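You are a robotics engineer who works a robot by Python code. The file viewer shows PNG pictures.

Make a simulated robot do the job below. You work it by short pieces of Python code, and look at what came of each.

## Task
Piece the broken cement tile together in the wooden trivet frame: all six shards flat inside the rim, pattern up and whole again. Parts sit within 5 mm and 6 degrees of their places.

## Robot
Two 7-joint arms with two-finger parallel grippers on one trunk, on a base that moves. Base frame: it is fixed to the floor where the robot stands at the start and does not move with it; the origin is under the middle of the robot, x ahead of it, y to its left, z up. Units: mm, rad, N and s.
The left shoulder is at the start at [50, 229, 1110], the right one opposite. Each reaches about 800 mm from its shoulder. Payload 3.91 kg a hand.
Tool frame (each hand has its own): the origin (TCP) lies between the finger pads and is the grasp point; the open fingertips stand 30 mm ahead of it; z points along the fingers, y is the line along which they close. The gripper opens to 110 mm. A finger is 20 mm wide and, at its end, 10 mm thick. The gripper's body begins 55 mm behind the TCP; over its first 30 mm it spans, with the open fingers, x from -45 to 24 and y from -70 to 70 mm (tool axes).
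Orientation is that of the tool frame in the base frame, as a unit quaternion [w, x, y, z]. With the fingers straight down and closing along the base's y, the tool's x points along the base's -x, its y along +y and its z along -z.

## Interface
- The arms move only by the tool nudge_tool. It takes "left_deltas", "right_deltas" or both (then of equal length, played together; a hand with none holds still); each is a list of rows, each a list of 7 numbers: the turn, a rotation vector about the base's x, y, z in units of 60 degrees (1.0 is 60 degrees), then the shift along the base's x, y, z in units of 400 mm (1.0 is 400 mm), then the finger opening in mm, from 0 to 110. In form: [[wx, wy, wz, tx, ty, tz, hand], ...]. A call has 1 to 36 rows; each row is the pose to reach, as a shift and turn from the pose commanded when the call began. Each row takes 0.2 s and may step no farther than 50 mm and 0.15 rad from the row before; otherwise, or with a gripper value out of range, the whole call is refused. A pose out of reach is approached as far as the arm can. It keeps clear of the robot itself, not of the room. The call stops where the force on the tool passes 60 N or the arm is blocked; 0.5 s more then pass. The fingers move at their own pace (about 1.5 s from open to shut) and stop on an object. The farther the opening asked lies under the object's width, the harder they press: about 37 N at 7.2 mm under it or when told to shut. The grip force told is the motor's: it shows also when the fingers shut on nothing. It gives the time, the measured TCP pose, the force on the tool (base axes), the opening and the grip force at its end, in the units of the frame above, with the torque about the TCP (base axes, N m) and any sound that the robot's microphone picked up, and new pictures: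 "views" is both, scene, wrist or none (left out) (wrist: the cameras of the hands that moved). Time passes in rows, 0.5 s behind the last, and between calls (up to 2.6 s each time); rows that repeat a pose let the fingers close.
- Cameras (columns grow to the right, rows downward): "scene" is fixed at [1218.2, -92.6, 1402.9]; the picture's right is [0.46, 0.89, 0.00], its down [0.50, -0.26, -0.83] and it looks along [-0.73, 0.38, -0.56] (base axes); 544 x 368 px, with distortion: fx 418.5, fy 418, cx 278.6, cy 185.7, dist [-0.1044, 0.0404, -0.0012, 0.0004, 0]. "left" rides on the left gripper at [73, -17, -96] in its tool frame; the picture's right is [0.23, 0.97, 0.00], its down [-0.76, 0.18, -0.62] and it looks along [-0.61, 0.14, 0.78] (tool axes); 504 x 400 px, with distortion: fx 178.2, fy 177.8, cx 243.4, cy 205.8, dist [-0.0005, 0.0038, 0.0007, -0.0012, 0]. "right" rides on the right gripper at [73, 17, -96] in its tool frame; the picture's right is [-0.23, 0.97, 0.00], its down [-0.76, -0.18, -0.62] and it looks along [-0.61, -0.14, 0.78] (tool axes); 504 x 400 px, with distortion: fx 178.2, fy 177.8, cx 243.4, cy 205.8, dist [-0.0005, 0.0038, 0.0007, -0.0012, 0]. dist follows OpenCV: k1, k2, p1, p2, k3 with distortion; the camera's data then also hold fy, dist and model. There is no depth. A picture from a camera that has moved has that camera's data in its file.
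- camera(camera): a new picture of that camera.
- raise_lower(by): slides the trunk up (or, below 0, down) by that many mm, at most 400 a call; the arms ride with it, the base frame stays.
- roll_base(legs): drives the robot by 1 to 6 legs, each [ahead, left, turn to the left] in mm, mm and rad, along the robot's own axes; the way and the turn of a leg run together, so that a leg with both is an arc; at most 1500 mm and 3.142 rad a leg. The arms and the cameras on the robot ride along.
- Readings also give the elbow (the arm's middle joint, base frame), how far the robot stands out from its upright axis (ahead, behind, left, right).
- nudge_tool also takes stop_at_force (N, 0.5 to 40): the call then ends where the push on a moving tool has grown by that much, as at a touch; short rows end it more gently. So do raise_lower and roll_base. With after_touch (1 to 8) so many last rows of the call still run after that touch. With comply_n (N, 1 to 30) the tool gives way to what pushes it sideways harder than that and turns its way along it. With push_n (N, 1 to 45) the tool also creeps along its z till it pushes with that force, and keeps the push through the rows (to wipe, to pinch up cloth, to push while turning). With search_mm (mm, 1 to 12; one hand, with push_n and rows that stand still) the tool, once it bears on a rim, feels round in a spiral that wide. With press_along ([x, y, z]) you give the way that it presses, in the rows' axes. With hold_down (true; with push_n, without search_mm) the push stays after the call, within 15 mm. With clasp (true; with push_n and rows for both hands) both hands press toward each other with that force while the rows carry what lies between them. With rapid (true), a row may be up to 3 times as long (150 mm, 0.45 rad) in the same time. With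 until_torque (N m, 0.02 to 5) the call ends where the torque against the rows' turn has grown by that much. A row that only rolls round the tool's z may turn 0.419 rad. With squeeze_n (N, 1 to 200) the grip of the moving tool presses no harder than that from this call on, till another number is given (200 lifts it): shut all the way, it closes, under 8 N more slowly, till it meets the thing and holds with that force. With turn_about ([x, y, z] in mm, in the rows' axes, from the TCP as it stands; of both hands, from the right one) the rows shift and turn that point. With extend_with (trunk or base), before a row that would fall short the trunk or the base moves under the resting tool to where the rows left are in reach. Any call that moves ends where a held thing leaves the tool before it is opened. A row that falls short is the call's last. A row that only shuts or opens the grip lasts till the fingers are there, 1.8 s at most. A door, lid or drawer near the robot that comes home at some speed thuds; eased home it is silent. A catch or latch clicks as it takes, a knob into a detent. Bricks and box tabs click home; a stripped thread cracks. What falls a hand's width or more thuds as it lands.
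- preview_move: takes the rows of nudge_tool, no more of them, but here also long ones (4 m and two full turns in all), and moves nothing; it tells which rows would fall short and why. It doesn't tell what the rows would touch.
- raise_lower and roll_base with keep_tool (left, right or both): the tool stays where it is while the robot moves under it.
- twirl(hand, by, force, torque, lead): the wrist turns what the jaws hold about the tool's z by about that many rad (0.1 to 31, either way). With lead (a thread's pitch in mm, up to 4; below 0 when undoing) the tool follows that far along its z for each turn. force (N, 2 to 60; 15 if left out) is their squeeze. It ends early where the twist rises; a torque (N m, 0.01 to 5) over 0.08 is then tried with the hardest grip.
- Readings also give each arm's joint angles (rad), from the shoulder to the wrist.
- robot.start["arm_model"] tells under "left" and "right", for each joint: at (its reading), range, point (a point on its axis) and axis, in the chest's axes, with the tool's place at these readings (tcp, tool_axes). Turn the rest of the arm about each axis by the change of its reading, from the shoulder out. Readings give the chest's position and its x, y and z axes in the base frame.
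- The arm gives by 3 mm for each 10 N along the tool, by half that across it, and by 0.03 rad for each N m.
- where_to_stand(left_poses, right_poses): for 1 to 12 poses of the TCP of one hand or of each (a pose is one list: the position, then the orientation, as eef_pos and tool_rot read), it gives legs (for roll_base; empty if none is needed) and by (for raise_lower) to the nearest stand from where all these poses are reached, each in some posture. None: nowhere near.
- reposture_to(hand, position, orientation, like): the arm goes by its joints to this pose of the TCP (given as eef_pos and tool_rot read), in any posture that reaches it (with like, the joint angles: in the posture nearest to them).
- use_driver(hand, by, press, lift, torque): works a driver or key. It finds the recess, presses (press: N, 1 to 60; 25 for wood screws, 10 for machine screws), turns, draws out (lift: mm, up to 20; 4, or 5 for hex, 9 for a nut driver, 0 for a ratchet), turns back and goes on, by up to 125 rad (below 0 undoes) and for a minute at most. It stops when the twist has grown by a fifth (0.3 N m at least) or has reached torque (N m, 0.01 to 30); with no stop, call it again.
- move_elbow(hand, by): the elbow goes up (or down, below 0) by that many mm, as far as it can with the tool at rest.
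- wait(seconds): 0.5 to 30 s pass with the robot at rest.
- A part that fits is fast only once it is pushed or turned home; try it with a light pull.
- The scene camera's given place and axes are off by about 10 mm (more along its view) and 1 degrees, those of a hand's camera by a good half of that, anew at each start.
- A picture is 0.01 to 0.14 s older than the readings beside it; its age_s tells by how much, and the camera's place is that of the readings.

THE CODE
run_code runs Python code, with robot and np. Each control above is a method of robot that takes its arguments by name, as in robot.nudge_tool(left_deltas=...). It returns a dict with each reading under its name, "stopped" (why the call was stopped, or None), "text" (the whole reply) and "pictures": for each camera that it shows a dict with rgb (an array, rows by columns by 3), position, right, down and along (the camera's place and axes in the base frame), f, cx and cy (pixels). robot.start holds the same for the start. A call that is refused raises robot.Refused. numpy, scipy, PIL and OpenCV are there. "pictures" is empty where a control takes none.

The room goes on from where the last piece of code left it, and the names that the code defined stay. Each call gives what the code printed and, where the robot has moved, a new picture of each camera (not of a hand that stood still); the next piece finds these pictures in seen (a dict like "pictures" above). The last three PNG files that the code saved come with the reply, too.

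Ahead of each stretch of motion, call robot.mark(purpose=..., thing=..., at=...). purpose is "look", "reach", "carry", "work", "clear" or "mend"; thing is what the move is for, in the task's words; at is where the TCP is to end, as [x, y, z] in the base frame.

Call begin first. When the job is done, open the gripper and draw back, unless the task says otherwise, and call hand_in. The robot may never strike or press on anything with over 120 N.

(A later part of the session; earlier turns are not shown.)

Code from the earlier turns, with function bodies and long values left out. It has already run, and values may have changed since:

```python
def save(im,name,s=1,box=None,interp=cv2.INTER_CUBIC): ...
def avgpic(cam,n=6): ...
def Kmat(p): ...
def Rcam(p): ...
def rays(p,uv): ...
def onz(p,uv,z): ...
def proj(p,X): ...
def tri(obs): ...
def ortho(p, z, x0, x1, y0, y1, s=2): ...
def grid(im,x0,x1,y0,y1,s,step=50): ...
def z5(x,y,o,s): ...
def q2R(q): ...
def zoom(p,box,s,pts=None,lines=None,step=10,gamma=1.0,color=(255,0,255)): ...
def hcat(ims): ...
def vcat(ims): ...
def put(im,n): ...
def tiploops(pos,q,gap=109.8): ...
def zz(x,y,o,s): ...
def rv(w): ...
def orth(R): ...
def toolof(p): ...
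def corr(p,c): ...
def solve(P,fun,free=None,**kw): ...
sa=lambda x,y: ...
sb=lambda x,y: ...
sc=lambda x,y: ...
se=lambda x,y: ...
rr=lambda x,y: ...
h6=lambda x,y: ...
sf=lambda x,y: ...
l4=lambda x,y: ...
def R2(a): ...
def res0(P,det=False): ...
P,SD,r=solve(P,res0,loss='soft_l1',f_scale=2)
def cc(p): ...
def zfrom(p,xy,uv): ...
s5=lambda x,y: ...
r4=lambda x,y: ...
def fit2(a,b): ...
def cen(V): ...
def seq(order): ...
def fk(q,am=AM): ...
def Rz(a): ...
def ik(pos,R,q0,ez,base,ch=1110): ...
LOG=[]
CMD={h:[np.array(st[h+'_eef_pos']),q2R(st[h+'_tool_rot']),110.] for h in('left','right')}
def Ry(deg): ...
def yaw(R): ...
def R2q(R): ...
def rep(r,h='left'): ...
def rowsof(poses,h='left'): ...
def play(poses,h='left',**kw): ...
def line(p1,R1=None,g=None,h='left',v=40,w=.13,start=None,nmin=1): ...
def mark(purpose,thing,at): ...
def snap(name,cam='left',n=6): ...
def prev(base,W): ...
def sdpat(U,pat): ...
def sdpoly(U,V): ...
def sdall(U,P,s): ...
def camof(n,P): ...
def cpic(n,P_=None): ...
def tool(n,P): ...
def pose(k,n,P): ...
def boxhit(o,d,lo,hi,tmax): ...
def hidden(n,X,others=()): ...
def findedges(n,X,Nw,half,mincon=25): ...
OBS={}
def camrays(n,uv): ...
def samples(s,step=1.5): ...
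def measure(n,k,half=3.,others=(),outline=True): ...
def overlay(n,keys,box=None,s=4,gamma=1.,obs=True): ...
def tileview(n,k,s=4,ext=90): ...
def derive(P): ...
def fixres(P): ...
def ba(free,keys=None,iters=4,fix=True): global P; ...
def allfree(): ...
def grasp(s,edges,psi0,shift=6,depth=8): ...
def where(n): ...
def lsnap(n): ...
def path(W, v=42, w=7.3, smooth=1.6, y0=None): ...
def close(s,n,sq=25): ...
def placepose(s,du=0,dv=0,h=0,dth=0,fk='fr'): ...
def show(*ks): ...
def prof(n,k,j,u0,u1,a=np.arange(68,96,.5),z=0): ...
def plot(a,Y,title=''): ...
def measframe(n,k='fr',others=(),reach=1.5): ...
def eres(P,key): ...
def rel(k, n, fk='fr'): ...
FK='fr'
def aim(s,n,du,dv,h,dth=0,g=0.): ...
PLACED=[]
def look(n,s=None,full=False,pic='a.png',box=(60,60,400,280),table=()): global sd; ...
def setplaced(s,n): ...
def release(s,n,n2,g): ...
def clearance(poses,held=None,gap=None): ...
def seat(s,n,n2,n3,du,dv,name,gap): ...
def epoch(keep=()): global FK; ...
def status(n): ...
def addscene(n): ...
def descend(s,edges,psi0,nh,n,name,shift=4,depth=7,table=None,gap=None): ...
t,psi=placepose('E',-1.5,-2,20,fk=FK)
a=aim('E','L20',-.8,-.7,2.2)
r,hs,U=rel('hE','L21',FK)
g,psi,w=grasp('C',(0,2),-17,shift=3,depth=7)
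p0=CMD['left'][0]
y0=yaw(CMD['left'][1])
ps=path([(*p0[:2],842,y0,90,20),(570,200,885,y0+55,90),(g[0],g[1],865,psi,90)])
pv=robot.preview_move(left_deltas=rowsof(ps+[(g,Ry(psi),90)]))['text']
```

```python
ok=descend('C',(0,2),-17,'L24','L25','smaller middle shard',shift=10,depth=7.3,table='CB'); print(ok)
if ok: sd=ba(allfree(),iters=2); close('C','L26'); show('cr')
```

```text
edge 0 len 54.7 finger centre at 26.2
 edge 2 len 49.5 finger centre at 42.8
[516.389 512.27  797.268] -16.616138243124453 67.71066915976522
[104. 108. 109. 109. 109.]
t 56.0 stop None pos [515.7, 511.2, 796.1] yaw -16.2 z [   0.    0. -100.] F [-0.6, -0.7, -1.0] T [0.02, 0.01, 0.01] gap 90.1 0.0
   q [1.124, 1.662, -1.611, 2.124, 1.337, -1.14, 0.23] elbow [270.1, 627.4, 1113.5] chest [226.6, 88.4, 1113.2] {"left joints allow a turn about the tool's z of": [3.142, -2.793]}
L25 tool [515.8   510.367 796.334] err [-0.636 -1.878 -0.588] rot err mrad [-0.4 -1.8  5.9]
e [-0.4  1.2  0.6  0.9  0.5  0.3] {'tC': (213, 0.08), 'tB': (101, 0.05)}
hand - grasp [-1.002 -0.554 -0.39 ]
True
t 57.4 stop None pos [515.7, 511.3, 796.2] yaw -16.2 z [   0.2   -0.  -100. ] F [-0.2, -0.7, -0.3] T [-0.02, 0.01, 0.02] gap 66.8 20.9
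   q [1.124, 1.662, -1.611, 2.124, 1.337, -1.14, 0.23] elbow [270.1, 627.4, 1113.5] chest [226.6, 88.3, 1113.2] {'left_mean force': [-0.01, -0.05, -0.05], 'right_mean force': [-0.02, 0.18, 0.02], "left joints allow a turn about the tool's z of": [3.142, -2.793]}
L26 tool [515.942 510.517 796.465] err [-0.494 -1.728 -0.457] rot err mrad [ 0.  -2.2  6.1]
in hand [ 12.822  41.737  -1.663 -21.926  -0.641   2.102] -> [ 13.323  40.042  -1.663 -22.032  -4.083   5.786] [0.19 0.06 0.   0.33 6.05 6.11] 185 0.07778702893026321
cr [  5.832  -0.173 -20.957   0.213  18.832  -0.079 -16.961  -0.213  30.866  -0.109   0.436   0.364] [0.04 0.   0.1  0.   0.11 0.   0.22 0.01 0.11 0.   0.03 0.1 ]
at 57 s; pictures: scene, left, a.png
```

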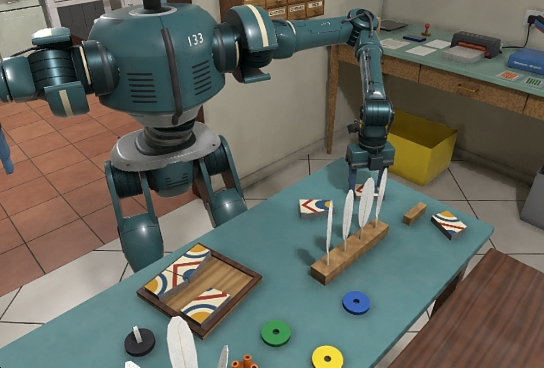

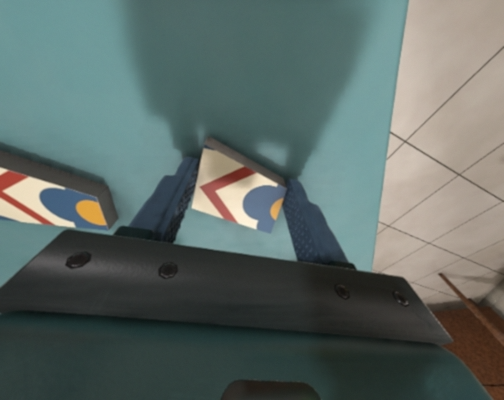

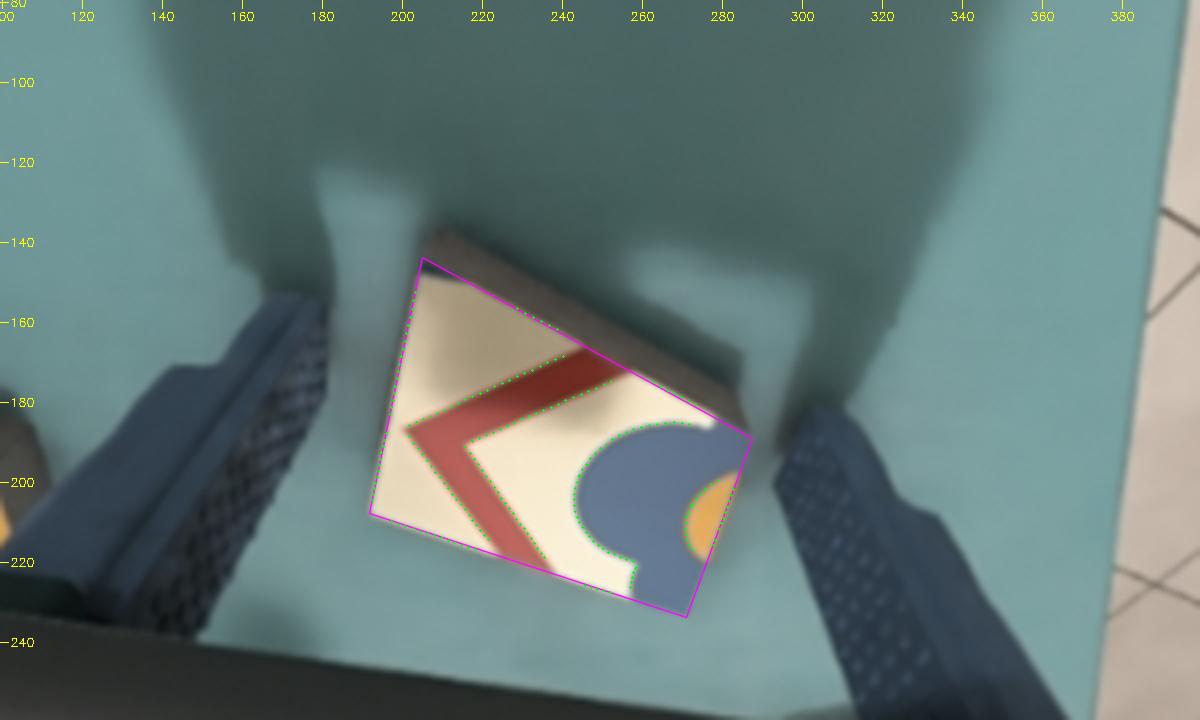

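```python
t,R=pose('hC','L26',P); V=P['VC']
P['tC1']=P['tC'].copy()
for (n,k) in list(OBS):
    if k=='tC': OBS[n,'tC1']=OBS.pop((n,k))
P['tC']=fit2(V,(np.c_[V,np.zeros(4)]@R.T+t)[:,:2]); OBS['L26','tC']=OBS.pop(('L26','hC'))
g,psi,w=grasp('C',(0,2),-17,shift=-3,depth=7); print(g,psi,w)
p,R,_=CMD['left']; g=g+[.5,1,.3]
mark('mend','smaller middle shard',g)
play([(p,R,82.),((p+g)/2,R,82.),(g,R,82.)])
close('C','L27')
def fingers(s,gap):
    v=P['h'+s]
    return [(np.array([[-10,sg*gap/2],[10,sg*gap/2],[10,sg*(gap/2+10)],[-10,sg*(gap/2+10)]])-v[:2])@R2(v[2]) for sg in(-1,1)]
print(fingers('C',70),P['VC'])
put(overlay('L27',['hC'],(100,80,400,260),4),'a.png')
```

```text
edge 0 len 54.6 finger centre at 39.2
 edge 2 len 49.6 finger centre at 29.7
[528.885 506.524 797.539] -16.63084845622501 69.90808385382721
t 58.7 stop None pos [529.2, 506.2, 797.7] yaw -16.2 z [   0.    0. -100.] F [0.0, 0.4, 0.8] T [0.01, -0.01, -0.01] gap 81.7 0.1
   q [1.133, 1.618, -1.593, 2.096, 1.346, -1.164, 0.243] elbow [283.1, 630.1, 1109.9] chest [226.6, 88.4, 1113.2] {"left joints allow a turn about the tool's z of": [3.142, -2.618]}
t 59.7 stop None pos [529.3, 506.2, 797.6] yaw -16.2 z [   0.    0. -100.] F [0.8, 0.5, 0.5] T [0.03, 0.01, -0.02] gap 68.9 21.7
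   q [1.131, 1.618, -1.593, 2.096, 1.344, -1.164, 0.243] elbow [283.1, 630.1, 1109.9] chest [226.6, 88.3, 1113.2] {'left_mean force': [-0.06, 0.04, 0.05], 'right_mean force': [-0.05, 0.23, 0.11], "left joints allow a turn about the tool's z of": [3.142, -2.618]}
L27 tool [530.16  506.747 796.978] err [ 0.775 -0.777 -0.861] rot err mrad [ 1.4 -2.4  4.7]
in hand [ -1.433  39.645  -1.662 -22.439  -2.02    1.957] -> [ -0.786  40.192  -1.664 -23.439  -1.677   1.094] [0.14 0.05 0.   0.22 6.24 5.94] 192 0.10163815698511927
[array([[75.723, -2.148],
       [73.855, 17.764],
       [83.811, 18.699],
       [85.68 , -1.214]]), array([[ 6.03 , -8.688],
       [ 4.161, 11.224],
       [-5.795, 10.29 ],
       [-3.927, -9.622]])] [[ 74.044 -32.287]
 [ 74.044  22.332]
 [  1.016  30.316]
 [  9.49  -18.536]]
at 60 s; pictures: scene, left, a.png
```

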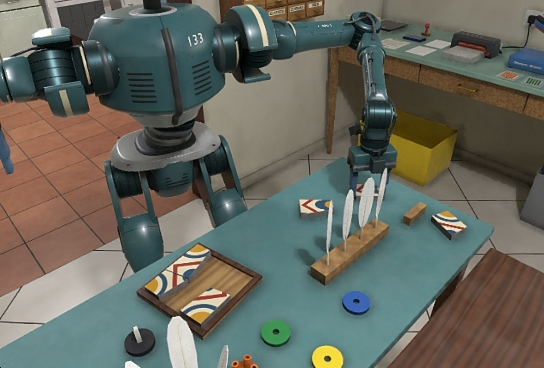

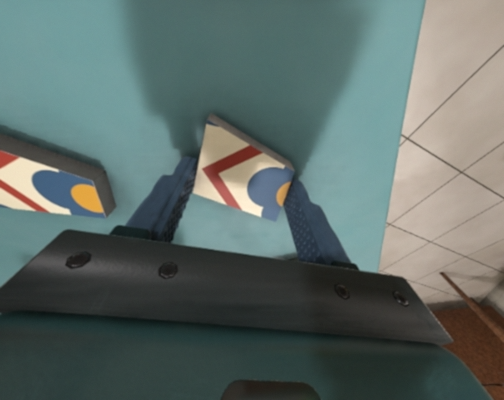

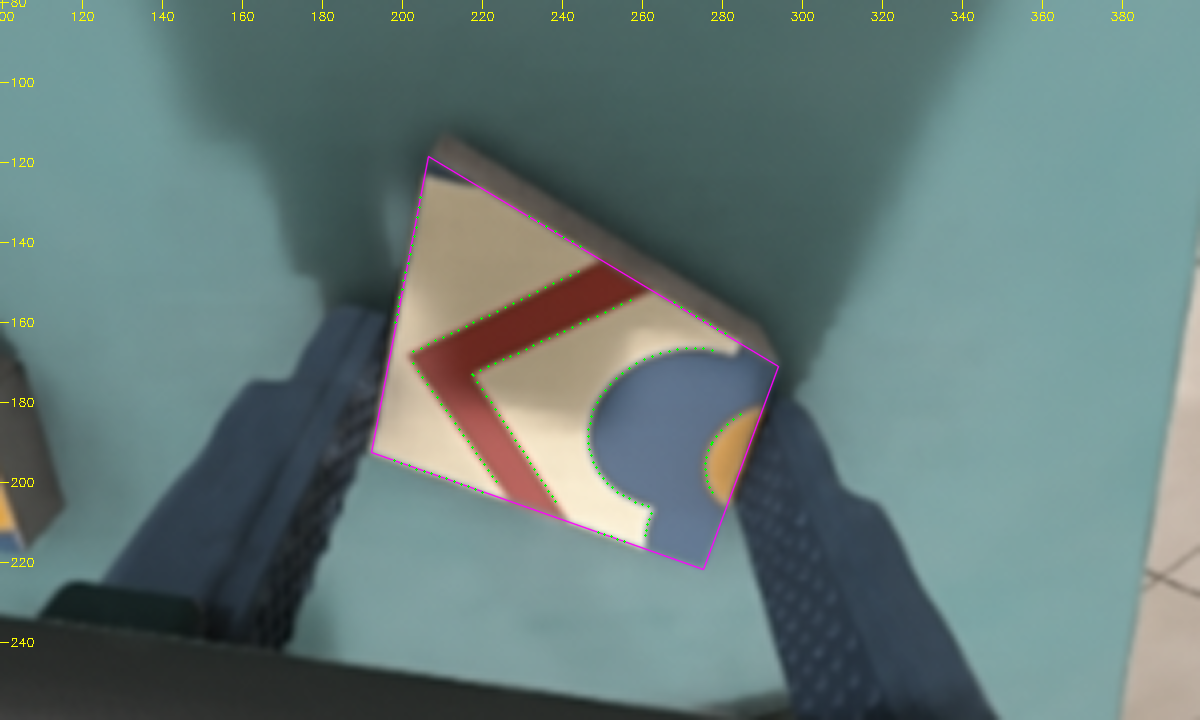

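```python
t,psi=placepose('C',20,-3,21,fk=FK); print(t,psi)
p0=CMD['left'][0]; y0=yaw(CMD['left'][1])
ps=path([(p0[0],p0[1],830,y0,0,22),(540,420,860,y0+9,0),(565,200,865,y0+30,0),(t[0],t[1],t[2]+22,psi-.2,0),(*t,psi-.2,0,16)])
print(len(ps),clearance(ps,'C',69)); assert clearance(ps,'C',69).min()>15
pv=robot.preview_move(left_deltas=rowsof(ps))['text']; print(pv); assert pv.startswith('every')
mark('carry','smaller middle shard',t)
play(ps); look('L28','C',True); status('L28')
```

```text
[669.876 -28.395 828.632] 33.96608233182229
18 [ 96.  94.  82.  69.  63.  73.  79.  88.  98. 100. 106. 121. 139. 147. 120. 105. 103. 103.]
every row is in reach
t 63.7 stop None pos [669.4, -31.5, 828.6] yaw 34.0 z [  -0.1   -0.2 -100. ] F [-0.1, 0.0, -1.1] T [0.0, -0.03, -0.03] gap 68.9 21.6
   q [1.321, -0.141, -1.553, 1.154, 1.325, -1.517, 1.894] elbow [571.1, 253.4, 1038.0] chest [226.7, 88.4, 1113.8] {"left joints allow a turn about the tool's z of": [4.887, -1.047]}
L28 tool [670.797 -30.031 827.323] err [ 0.92  -1.636 -1.31 ] rot err mrad [-1.1 -1.6  1.2]
e [-0.6 -0.4  0.6  1.5  0.7  0.4] {'hC': (144, 0.05), 'pA': (186, 0.04), 'pD': (131, 0.05), 'pE': (113, 0.04), 'f1': (61, 0.15)}
off [21.73 -4.   -0.13] h [20.6 20.6 20.4 20.4]
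frame [639.973  23.534] 28.62 {'A': [-0.22, -1.16, 0.28], 'D': [1.04, -0.29, -0.37], 'E': [1.16, 0.18, 0.15]}
at 64 s; pictures: scene, left, a.png
```

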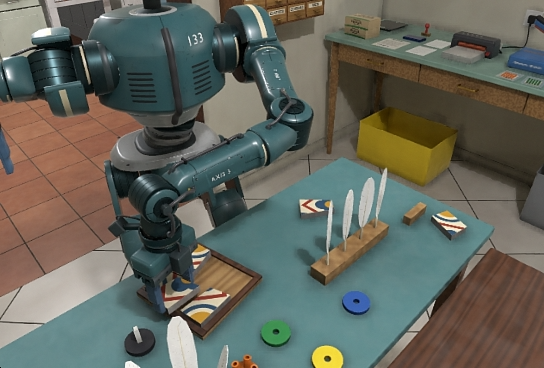

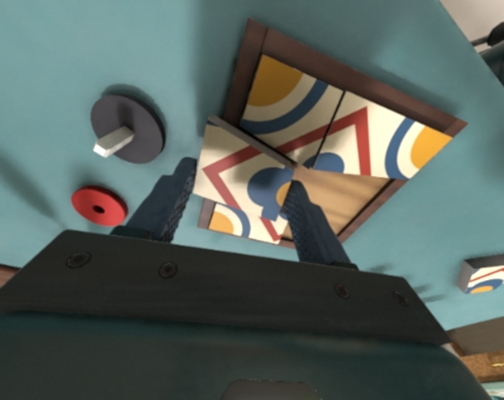

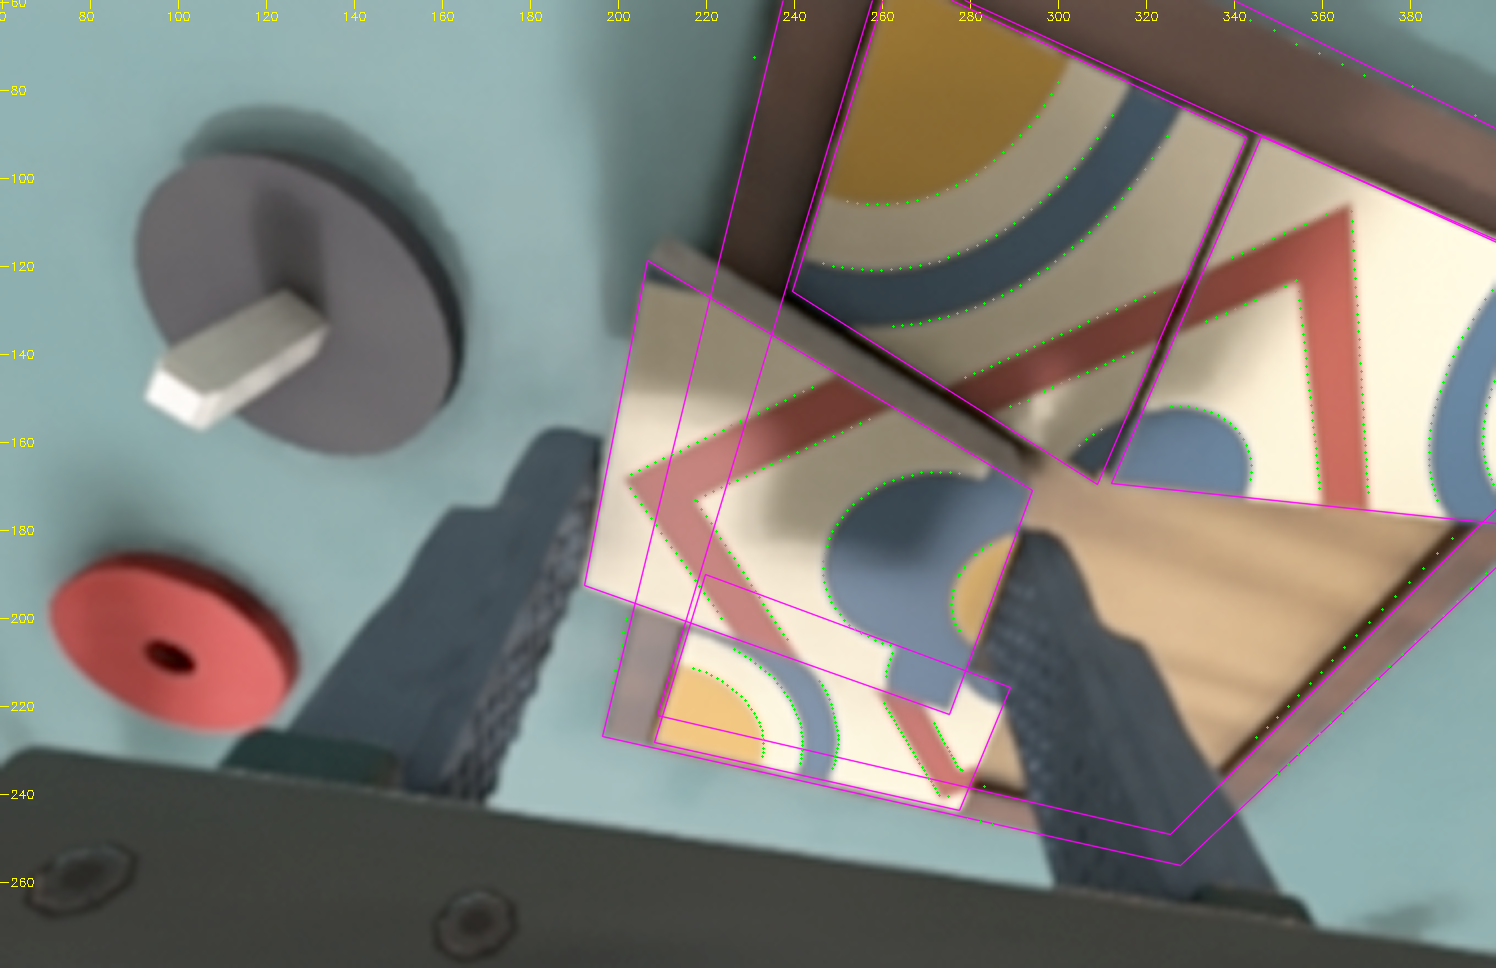

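```python
def gaps(k,n):
    U=rel(k,n,FK)[2]; o={}
    for a in PLACED:
        if a==k[1]: continue
        W=rel('p'+a,n,FK)[2]; o[a]=round(float(max((-sdpoly(U,W)).min(0).max(),(-sdpoly(W,U)).min(0).max())),2)
    o['rim']=(P['fr'][4]-np.r_[U.max(0),-U.min(0)]).round(1).tolist(); return o
print(gaps('hC','L28'))
ln=lambda du:-.05-.161*(du-1.1)
a=aim('C','L28',6,ln(6),7.5,-.1)
mark('carry','smaller middle shard',a[0])
play([aim('C','L28',20,ln(20),17,-.1),aim('C','L28',19,ln(19),10,-.1),aim('C','L28',13,ln(13),7.7,-.1),a],stop_at_force=6); look('L29','C',True); print(gaps('hC','L29'))
```

```text
{'A': 22.1, 'D': 1.49, 'E': 2.68, 'rim': [-20.2, 49.3, 98.5, 39.4]}
t 65.1 stop None pos [664.3, -13.9, 815.7] yaw 34.0 z [  -0.1   -0.4 -100. ] F [-0.1, 0.4, -1.1] T [0.01, -0.02, -0.04] gap 68.9 21.8
   q [1.295, -0.082, -1.566, 1.232, 1.304, -1.504, 1.916] elbow [573.6, 273.9, 1032.1] chest [226.7, 88.4, 1113.8] {"left joints allow a turn about the tool's z of": [4.887, -1.047]}
L29 tool [665.492 -14.119 814.93 ] err [ 0.381 -1.047 -0.701] rot err mrad [-0.5 -1.1  1.6]
e [-0.5  0.1  0.6 -0.5  0.2 -1. ] {'hC': (144, 0.04), 'pA': (184, 0.04), 'pD': (131, 0.04), 'pE': (150, 0.05), 'f1': (77, 0.09)}
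off [ 5.03 -1.07 -0.21] h [8.2 8.3 7.9 7.9]
{'A': 6.34, 'D': 1.1, 'E': 1.33, 'rim': [-3.6, 46.2, 81.7, 42.2]}
at 65 s; pictures: scene, left, a.png
```

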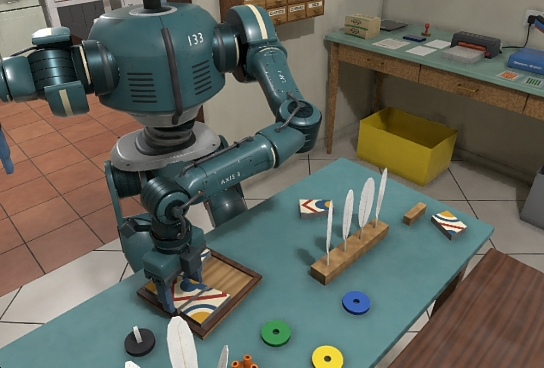

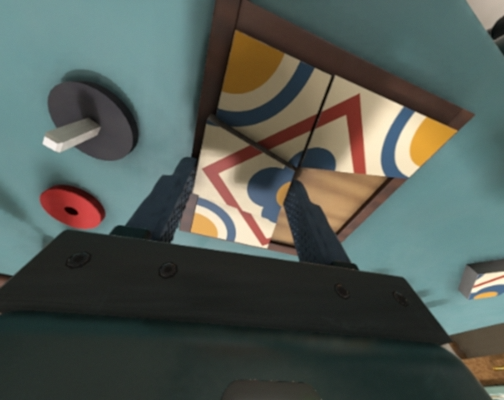

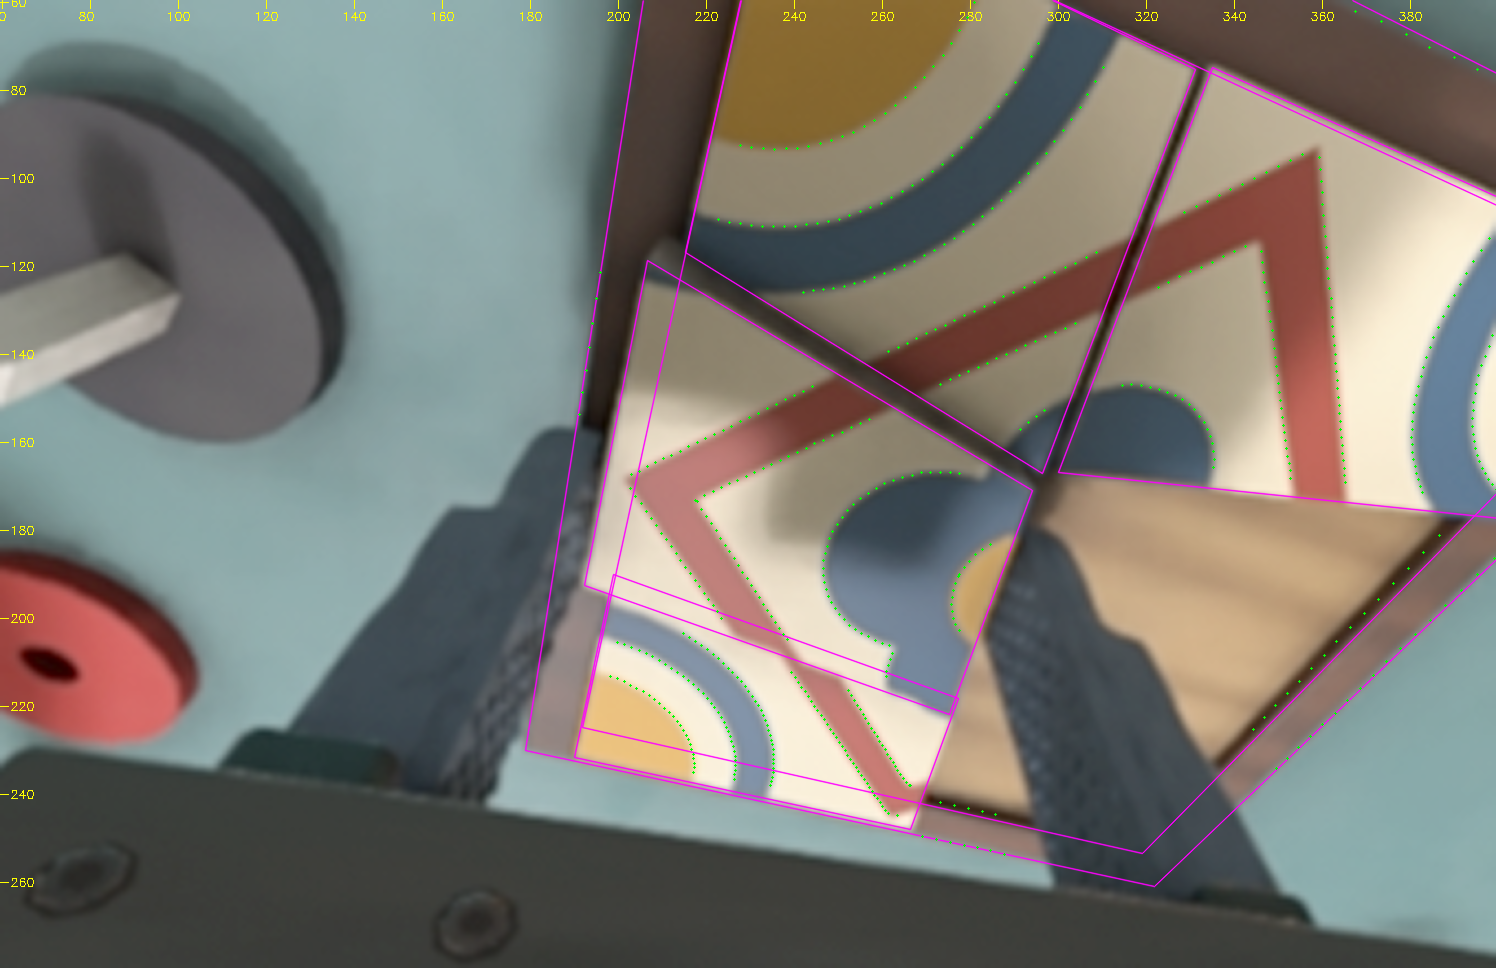

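```python
a=aim('C','L29',.6,ln(.6),-.5,-.1)
mark('carry','smaller middle shard',a[0])
play([aim('C','L29',.1,ln(.1),7,-.1),aim('C','L29',.1,ln(.1),3,-.1),a],stop_at_force=6); look('L30','C',False); print(gaps('hC','L30'))
r,hs,U=rel('hC','L30',FK)
if hs.max()<1.5 and abs(r[0]-.6)<1:
    mark('clear','smaller middle shard',a[0]); release('C','L30','L31',79); status('L31')
```

```text
t 66.2 stop None pos [665.1, -9.4, 808.1] yaw 34.0 z [  -0.2   -0.1 -100. ] F [-0.3, 1.1, 0.0] T [0.06, -0.01, 0.01] gap 68.9 21.6
   q [1.281, -0.07, -1.573, 1.239, 1.292, -1.496, 1.915] elbow [574.3, 273.5, 1024.4] chest [226.6, 88.4, 1113.8] {"left joints allow a turn about the tool's z of": [4.887, -1.047]}
L30 tool [665.083  -9.357 808.065] err [ 1.143 -0.704  1.019] rot err mrad [ 1.3  0.2 -0.6]
e [-0.7  0.2 -0.6 -0.4  0.2 -1. ] {'hC': (144, 0.04), 'pA': (184, 0.05), 'pD': (131, 0.05), 'pE': (173, 0.06), 'f1': (74, 0.15)}
off [ 0.42  0.72 -0.23] h [ 0.1  0.1 -0.1 -0.1]
{'A': 3.33, 'D': 1.86, 'E': 0.04, 'rim': [1.0, 44.4, 77.1, 43.9]}
t 66.7 stop None pos [665.2, -9.4, 808.1] yaw 34.0 z [  -0.1    0.2 -100. ] F [0.1, -0.2, 1.1] T [0.0, 0.01, -0.01] gap 79.1 0.1
   q [1.283, -0.072, -1.573, 1.237, 1.293, -1.496, 1.915] elbow [574.3, 273.5, 1024.4] chest [226.6, 88.3, 1113.8] {'left_mean force': [0.05, 0.07, -0.22], 'right_mean force': [0.03, -0.25, -0.35], "left joints allow a turn about the tool's z of": [4.887, -1.047]}
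L31 tool [665.198  -9.409 808.104] err [ 1.258 -0.757  1.058] rot err mrad [2.4 0.6 0.1]
e [-0.7  0.1 -0.8  0.2  0.2 -0.3] {'pA': (185, 0.06), 'pD': (131, 0.06), 'pE': (173, 0.05), 'pC': (144, 0.08), 'f1': (66, 0.16)}
e [-0.5  0.1 -0.6  0.1 -0.1 -0.6] {'pA': (185, 0.04), 'pD': (131, 0.05), 'pE': (173, 0.04), 'pC': (144, 0.04), 'f1': (66, 0.09)}
A [-0.53 -1.41  0.12]
D [ 0.8  -0.72 -0.51]
E [ 1.24 -0.01  0.  ]
C [ 0.49  0.66 -0.14]
frame [640.391  23.547] 28.79 {'A': [-0.53, -1.41, 0.12], 'D': [0.8, -0.72, -0.51], 'E': [1.24, -0.01, 0.0], 'C': [0.49, 0.66, -0.14]}
at 67 s; pictures: scene, left, a.png
```

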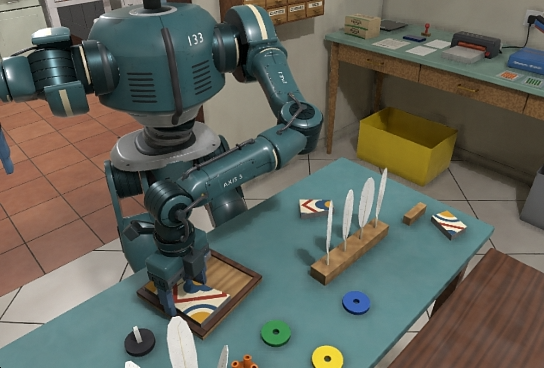

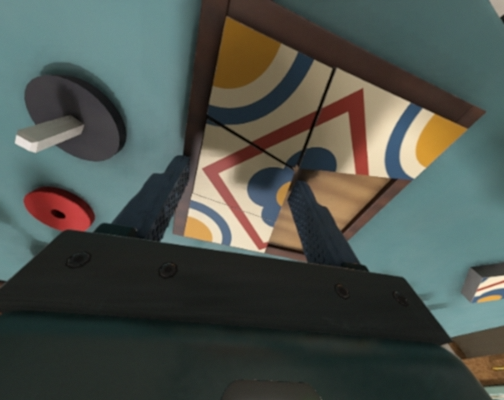

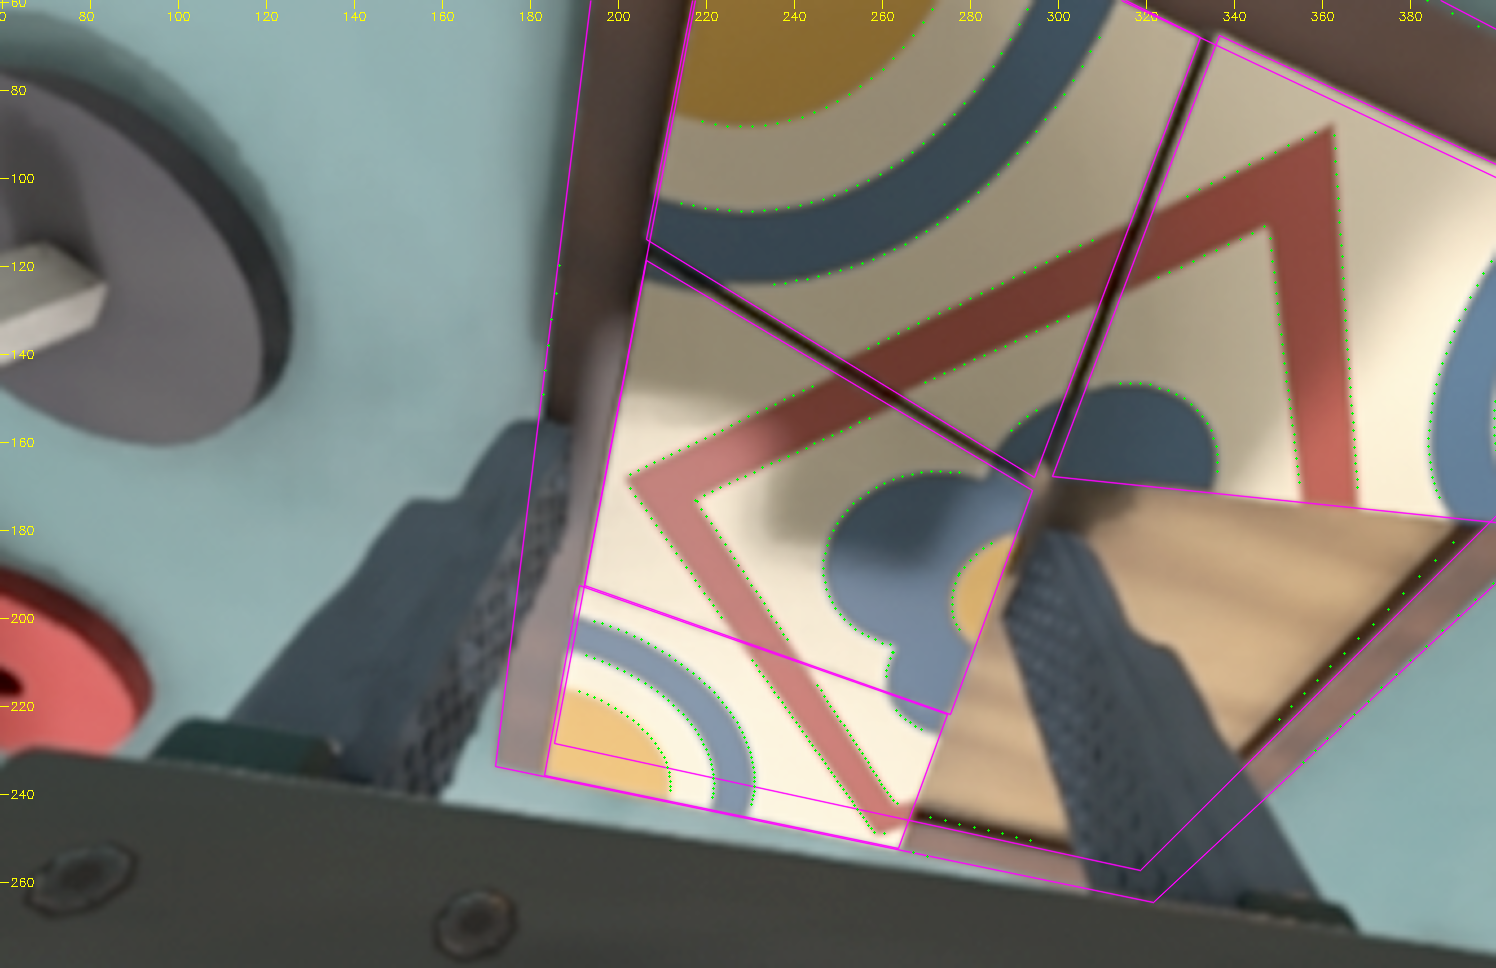

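```python
g,psi,w=grasp('F',(1,3),-5,shift=4,depth=7); print(g,psi,w)
p0=CMD['left'][0]; y0=yaw(CMD['left'][1])
ps=path([(*p0[:2],842,y0,79,20),(640,190,1005,y0-15,74),(680,470,1012,psi+5,74),(g[0]-5,g[1]-20,970,psi,74),(g[0],g[1],865,psi,74,35)])
print(len(ps),clearance(ps),clearance([(g,Ry(psi),74)])); assert clearance(ps).min()>20
pv=robot.preview_move(left_deltas=rowsof(ps+[(g,Ry(psi),74)]))['text']; print(pv); assert pv.startswith('every')
mark('reach','last corner shard',ps[-1][0])
play(ps); look('L32',None,False,table='F'); snap('S8','scene'); addscene('S8'); sd=ba(allfree(),iters=2); status('L31')
put(overlay('L32',['tF'],(0,0,504,300),3),'a.png');put(overlay('S8',['p'+a for a in PLACED]+[FK],None,7),'b.png')
```

```text
edge 1 len 76.4 finger centre at 31.5
 edge 3 len 66.6 finger centre at 33.2
[717.191 603.912 797.693] -5.34054764169106 52.25412607778856
23 [109. 109. 112. 124. 135. 116. 100.  84.  78.  67.  53.  40.  35.  34.  35.  33.  32.  55.  83.  96.  96. 100. 102.] [102.]
every row is in reach
t 71.7 stop None pos [717.4, 604.5, 865.8] yaw -5.2 z [  -0.    -0.2 -100. ] F [-0.2, 0.4, -0.8] T [0.02, -0.01, 0.01] gap 74.2 0.0
   q [1.307, 1.15, -1.372, 1.182, 1.489, -1.492, -0.065] elbow [419.0, 591.9, 1081.7] chest [226.6, 88.4, 1114.0] {"left joints allow a turn about the tool's z of": [2.793, -2.967]}
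L32 tool [717.43  603.451 864.198] err [ 0.238 -0.461 -0.802] rot err mrad [0.9 0.1 2. ]
e [-0.   0.8  0.4  1.2  0.   0.4] {'tF': (243, 0.04)}
[170, 127, 163, 137] 74
frame [640.424  23.55 ] 28.81 {'A': [-0.55, -1.41, 0.1], 'D': [0.78, -0.74, -0.53], 'E': [1.25, -0.02, -0.01], 'C': [0.47, 0.65, -0.15]}
at 72 s; pictures: scene, left, a.png, b.png
```

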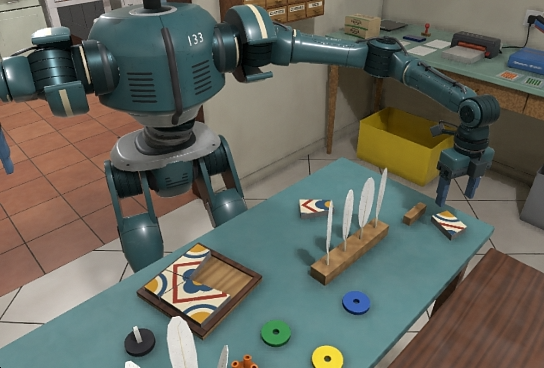

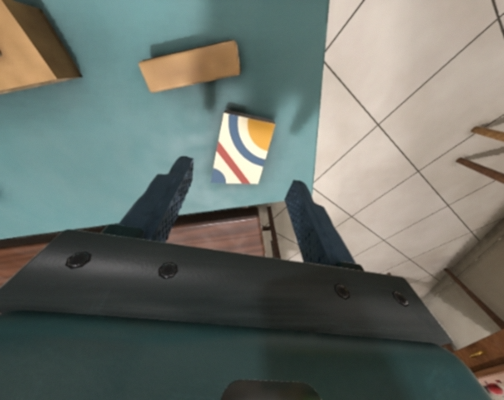

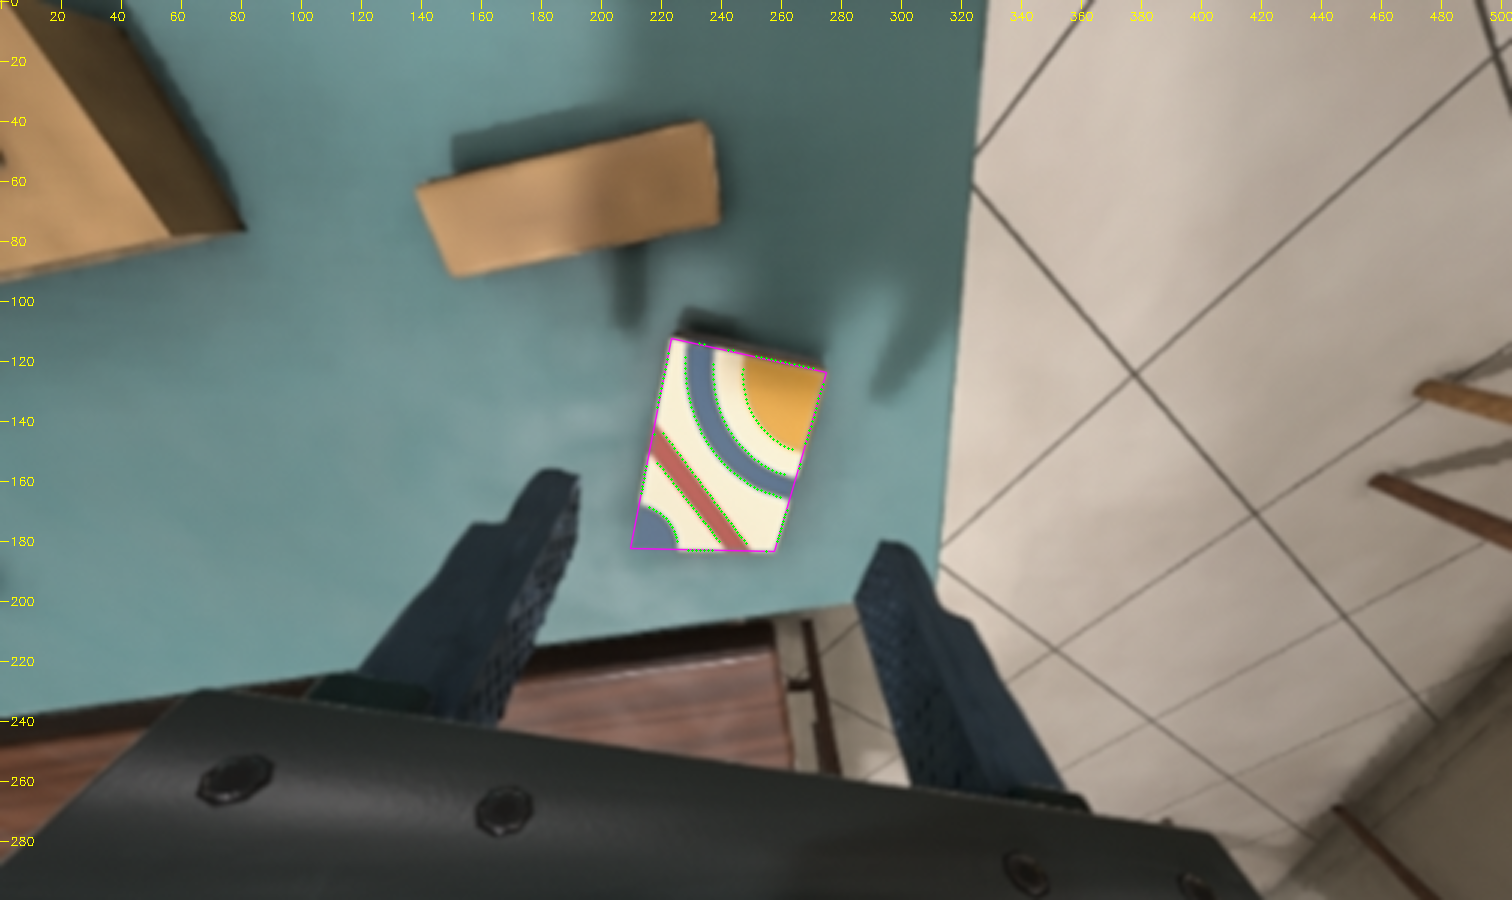

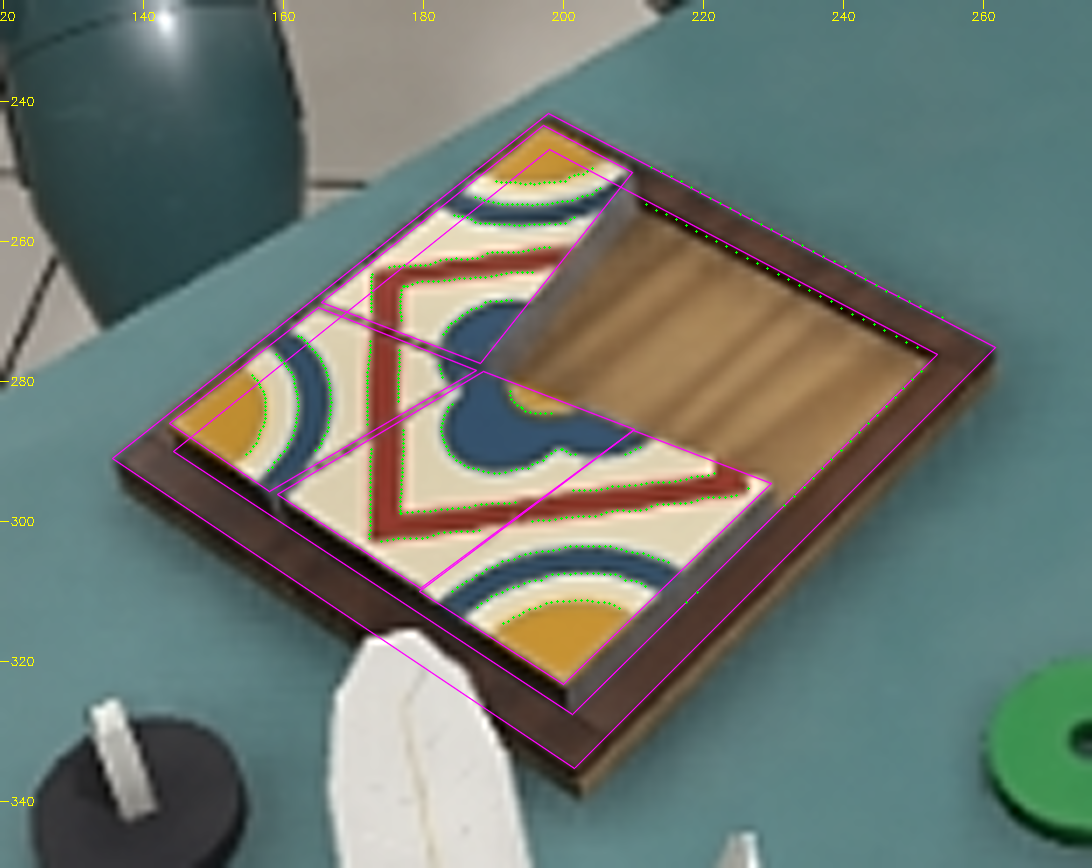

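```python
ok=descend('F',(1,3),-5,'L32','L33','last corner shard',shift=4,depth=7,table='F'); print(ok)
assert ok
sd=ba(allfree(),iters=2); close('F','L34'); assert 49<LOG[-1]['left_finger_gap']<54
epoch(['S8'])
t,psi=placepose('F',.8,-7,21,fk=FK); print(t,psi)
p0=CMD['left'][0]; y0=yaw(CMD['left'][1])
ps=path([(p0[0],p0[1],835,y0,0,22),(p0[0]-10,p0[1]-15,965,y0-5,0),(660,470,1018,y0-15,0),(625,250,1005,y0-38,0),(t[0],t[1],t[2]+30,psi,0),(*t,psi,0,18)])
print(len(ps),clearance(ps,'F',52)); assert clearance(ps,'F',52).min()>20
mark('carry','last corner shard',t)
play(ps); look('L35','F',True); status('L35'); print(gaps('hF','L35'))
```

```text
edge 1 len 76.4 finger centre at 31.5
 edge 3 len 66.6 finger centre at 33.2
[717.203 603.68  797.657] -5.348750216605239 52.19325643100495
[102. 102. 102. 102. 102.]
t 73.1 stop None pos [717.5, 603.1, 799.0] yaw -5.2 z [   0.     0.2 -100. ] F [0.1, 0.4, -0.1] T [-0.01, 0.01, -0.02] gap 74.2 0.0
   q [1.176, 1.098, -1.381, 1.108, 1.484, -1.347, -0.086] elbow [428.5, 583.9, 1054.6] chest [226.6, 88.3, 1114.0] {"left joints allow a turn about the tool's z of": [2.793, -2.967]}
L33 tool [717.627 602.858 797.775] err [ 0.478 -0.733 -0.022] rot err mrad [ 0.8 -0.9  2.4]
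e [0.  0.  0.3 0.4 0.3 0.6] {'tF': (228, 0.06)}
Traceback (most recent call last):
  File "code37", line 10, in descend
    play(ps); look(n,None,False,table=table or s); put(overlay(n,['t'+s],(100,80,400,260),4),'a.png')
              ~~~~^^^^^^^^^^^^^^^^^^^^^^^^^^^^^^^
  File "code27", line 19, in look
    put(overlay(n,ks+[FK],box,4.4,gamma=.7),pic)
        ~~~~~~~^^^^^^^^^^^^^^^^^^^^^^^^^^^^
  File "code17", line 131, in overlay
    im=zoom(q,box,s,lines=L,step=20,gamma=gamma)
  File "code4", line 17, in zoom
    for a,b in zip(l[:-1],l[1:]): cv2.line(im,f(*a),f(*b),color,1,cv2.LINE_AA)
                                  ~~~~~~~~^^^^^^^^^^^^^^^^^^^^^^^^^^^^^^^^^^^^
cv2.error: OpenCV(4.12.0) :-1: error: (-5:Bad argument) in function 'line'
> Overload resolution failed:
>  - Can't parse 'pt2'. Sequence item with index 0 has a wrong type
>  - Can't parse 'pt2'. Sequence item with index 0 has a wrong type
at 73 s; pictures: scene, left
```

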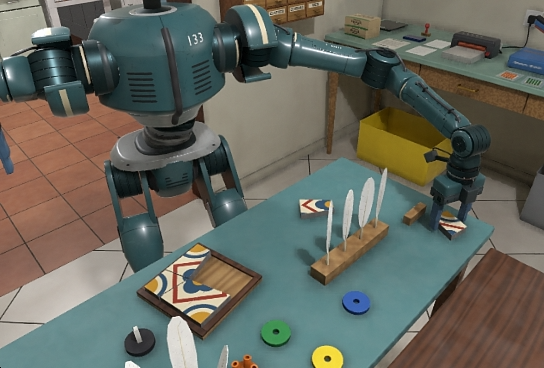

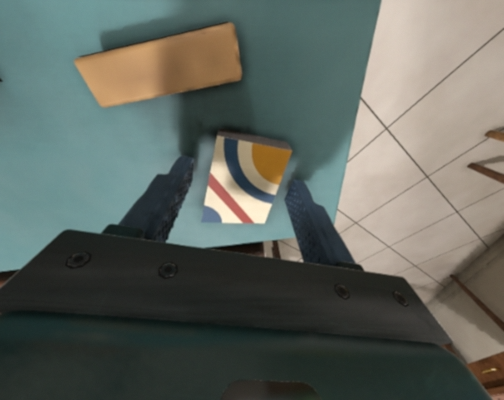

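```python
_zoom=zoom
def zoom(p,box,s,pts=None,lines=None,**kw):
    if lines is not None: lines=[l for l in lines if np.abs(l).max()<5000]
    return _zoom(p,box,s,pts,lines,**kw)
sd=ba(allfree(),iters=2); close('F','L34'); assert 49<LOG[-1]['left_finger_gap']<54
epoch(['S8'])
t,psi=placepose('F',.8,-7,21,fk=FK); print(t,psi)
p0=CMD['left'][0]; y0=yaw(CMD['left'][1])
ps=path([(p0[0],p0[1],835,y0,0,22),(p0[0]-10,p0[1]-15,965,y0-5,0),(660,470,1018,y0-15,0),(625,250,1005,y0-38,0),(t[0],t[1],t[2]+30,psi,0),(*t,psi,0,18)])
print(len(ps),clearance(ps,'F',52)); assert clearance(ps,'F',52).min()>20
mark('carry','last corner shard',t)
play(ps); look('L35','F',True); status('L35'); print(gaps('hF','L35'))
```

```text
t 74.4 stop None pos [717.7, 603.3, 799.0] yaw -5.2 z [   0.     0.2 -100. ] F [-0.8, 0.2, 0.4] T [-0.04, 0.01, 0.0] gap 51.2 21.4
   q [1.178, 1.098, -1.381, 1.107, 1.484, -1.347, -0.086] elbow [428.5, 583.9, 1054.6] chest [226.6, 88.3, 1114.0] {'left_mean force': [0.09, 0.05, 0.01], 'right_mean force': [-0.28, 0.06, 0.0], "left joints allow a turn about the tool's z of": [2.793, -2.967]}
L34 tool [717.742 602.921 797.793] err [ 0.593 -0.669 -0.004] rot err mrad [ 1.3 -1.1  2.6]
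in hand [ 42.723 -46.2     0.036 -23.151  -1.409   0.947] -> [ 42.352 -47.052   0.033 -23.404  -3.966  -1.492] [0.2  0.16 0.   0.21 6.36 4.77] 228 0.09564150353241459
[657.44   78.548 828.767] -63.06099311161424
23 [102. 101.  99.  96. 101.  95.  66.  41.  32.  32.  30.  28.  28.  39.  42.  40.  53.  61.  77. 105. 119. 120. 120.]
t 79.4 stop None pos [658.3, 77.9, 827.3] yaw -62.7 z [   0.3    0.5 -100. ] F [-0.4, -0.7, -1.7] T [-0.01, 0.01, -0.01] gap 51.2 21.3
   q [1.319, 0.22, -1.562, 1.569, 1.319, -1.531, 0.264] elbow [574.5, 367.4, 1035.0] chest [226.7, 88.3, 1113.2] {"left joints allow a turn about the tool's z of": [3.142, -2.967]}
L35 tool [658.374  77.845 827.566] err [ 0.934 -0.703 -1.201] rot err mrad [ 3.9 -3.9  6.7]
e [-0.1 -0.4  0.2 -0.5  0.1  0.1] {'hF': (159, 0.05), 'pA': (184, 0.03), 'pD': (18, 0.04), 'pE': (110, 0.05), 'pC': (34, 0.07), 'f2': (22, 0.04)}
off [ 2.21 -6.93  0.6 ] h [20.  20.  20.1 20. ]
frame [640.451  23.753] 28.6 {'A': [-0.12, -1.5, 0.2], 'D': [1.23, -0.56, -0.16], 'E': [1.05, 0.15, 0.14], 'C': [0.45, 0.89, 0.16]}
{'A': 33.71, 'D': 32.17, 'E': 0.83, 'C': 0.09, 'rim': [70.9, 8.1, 3.4, 88.2]}
at 79 s; pictures: scene, left, a.png
```

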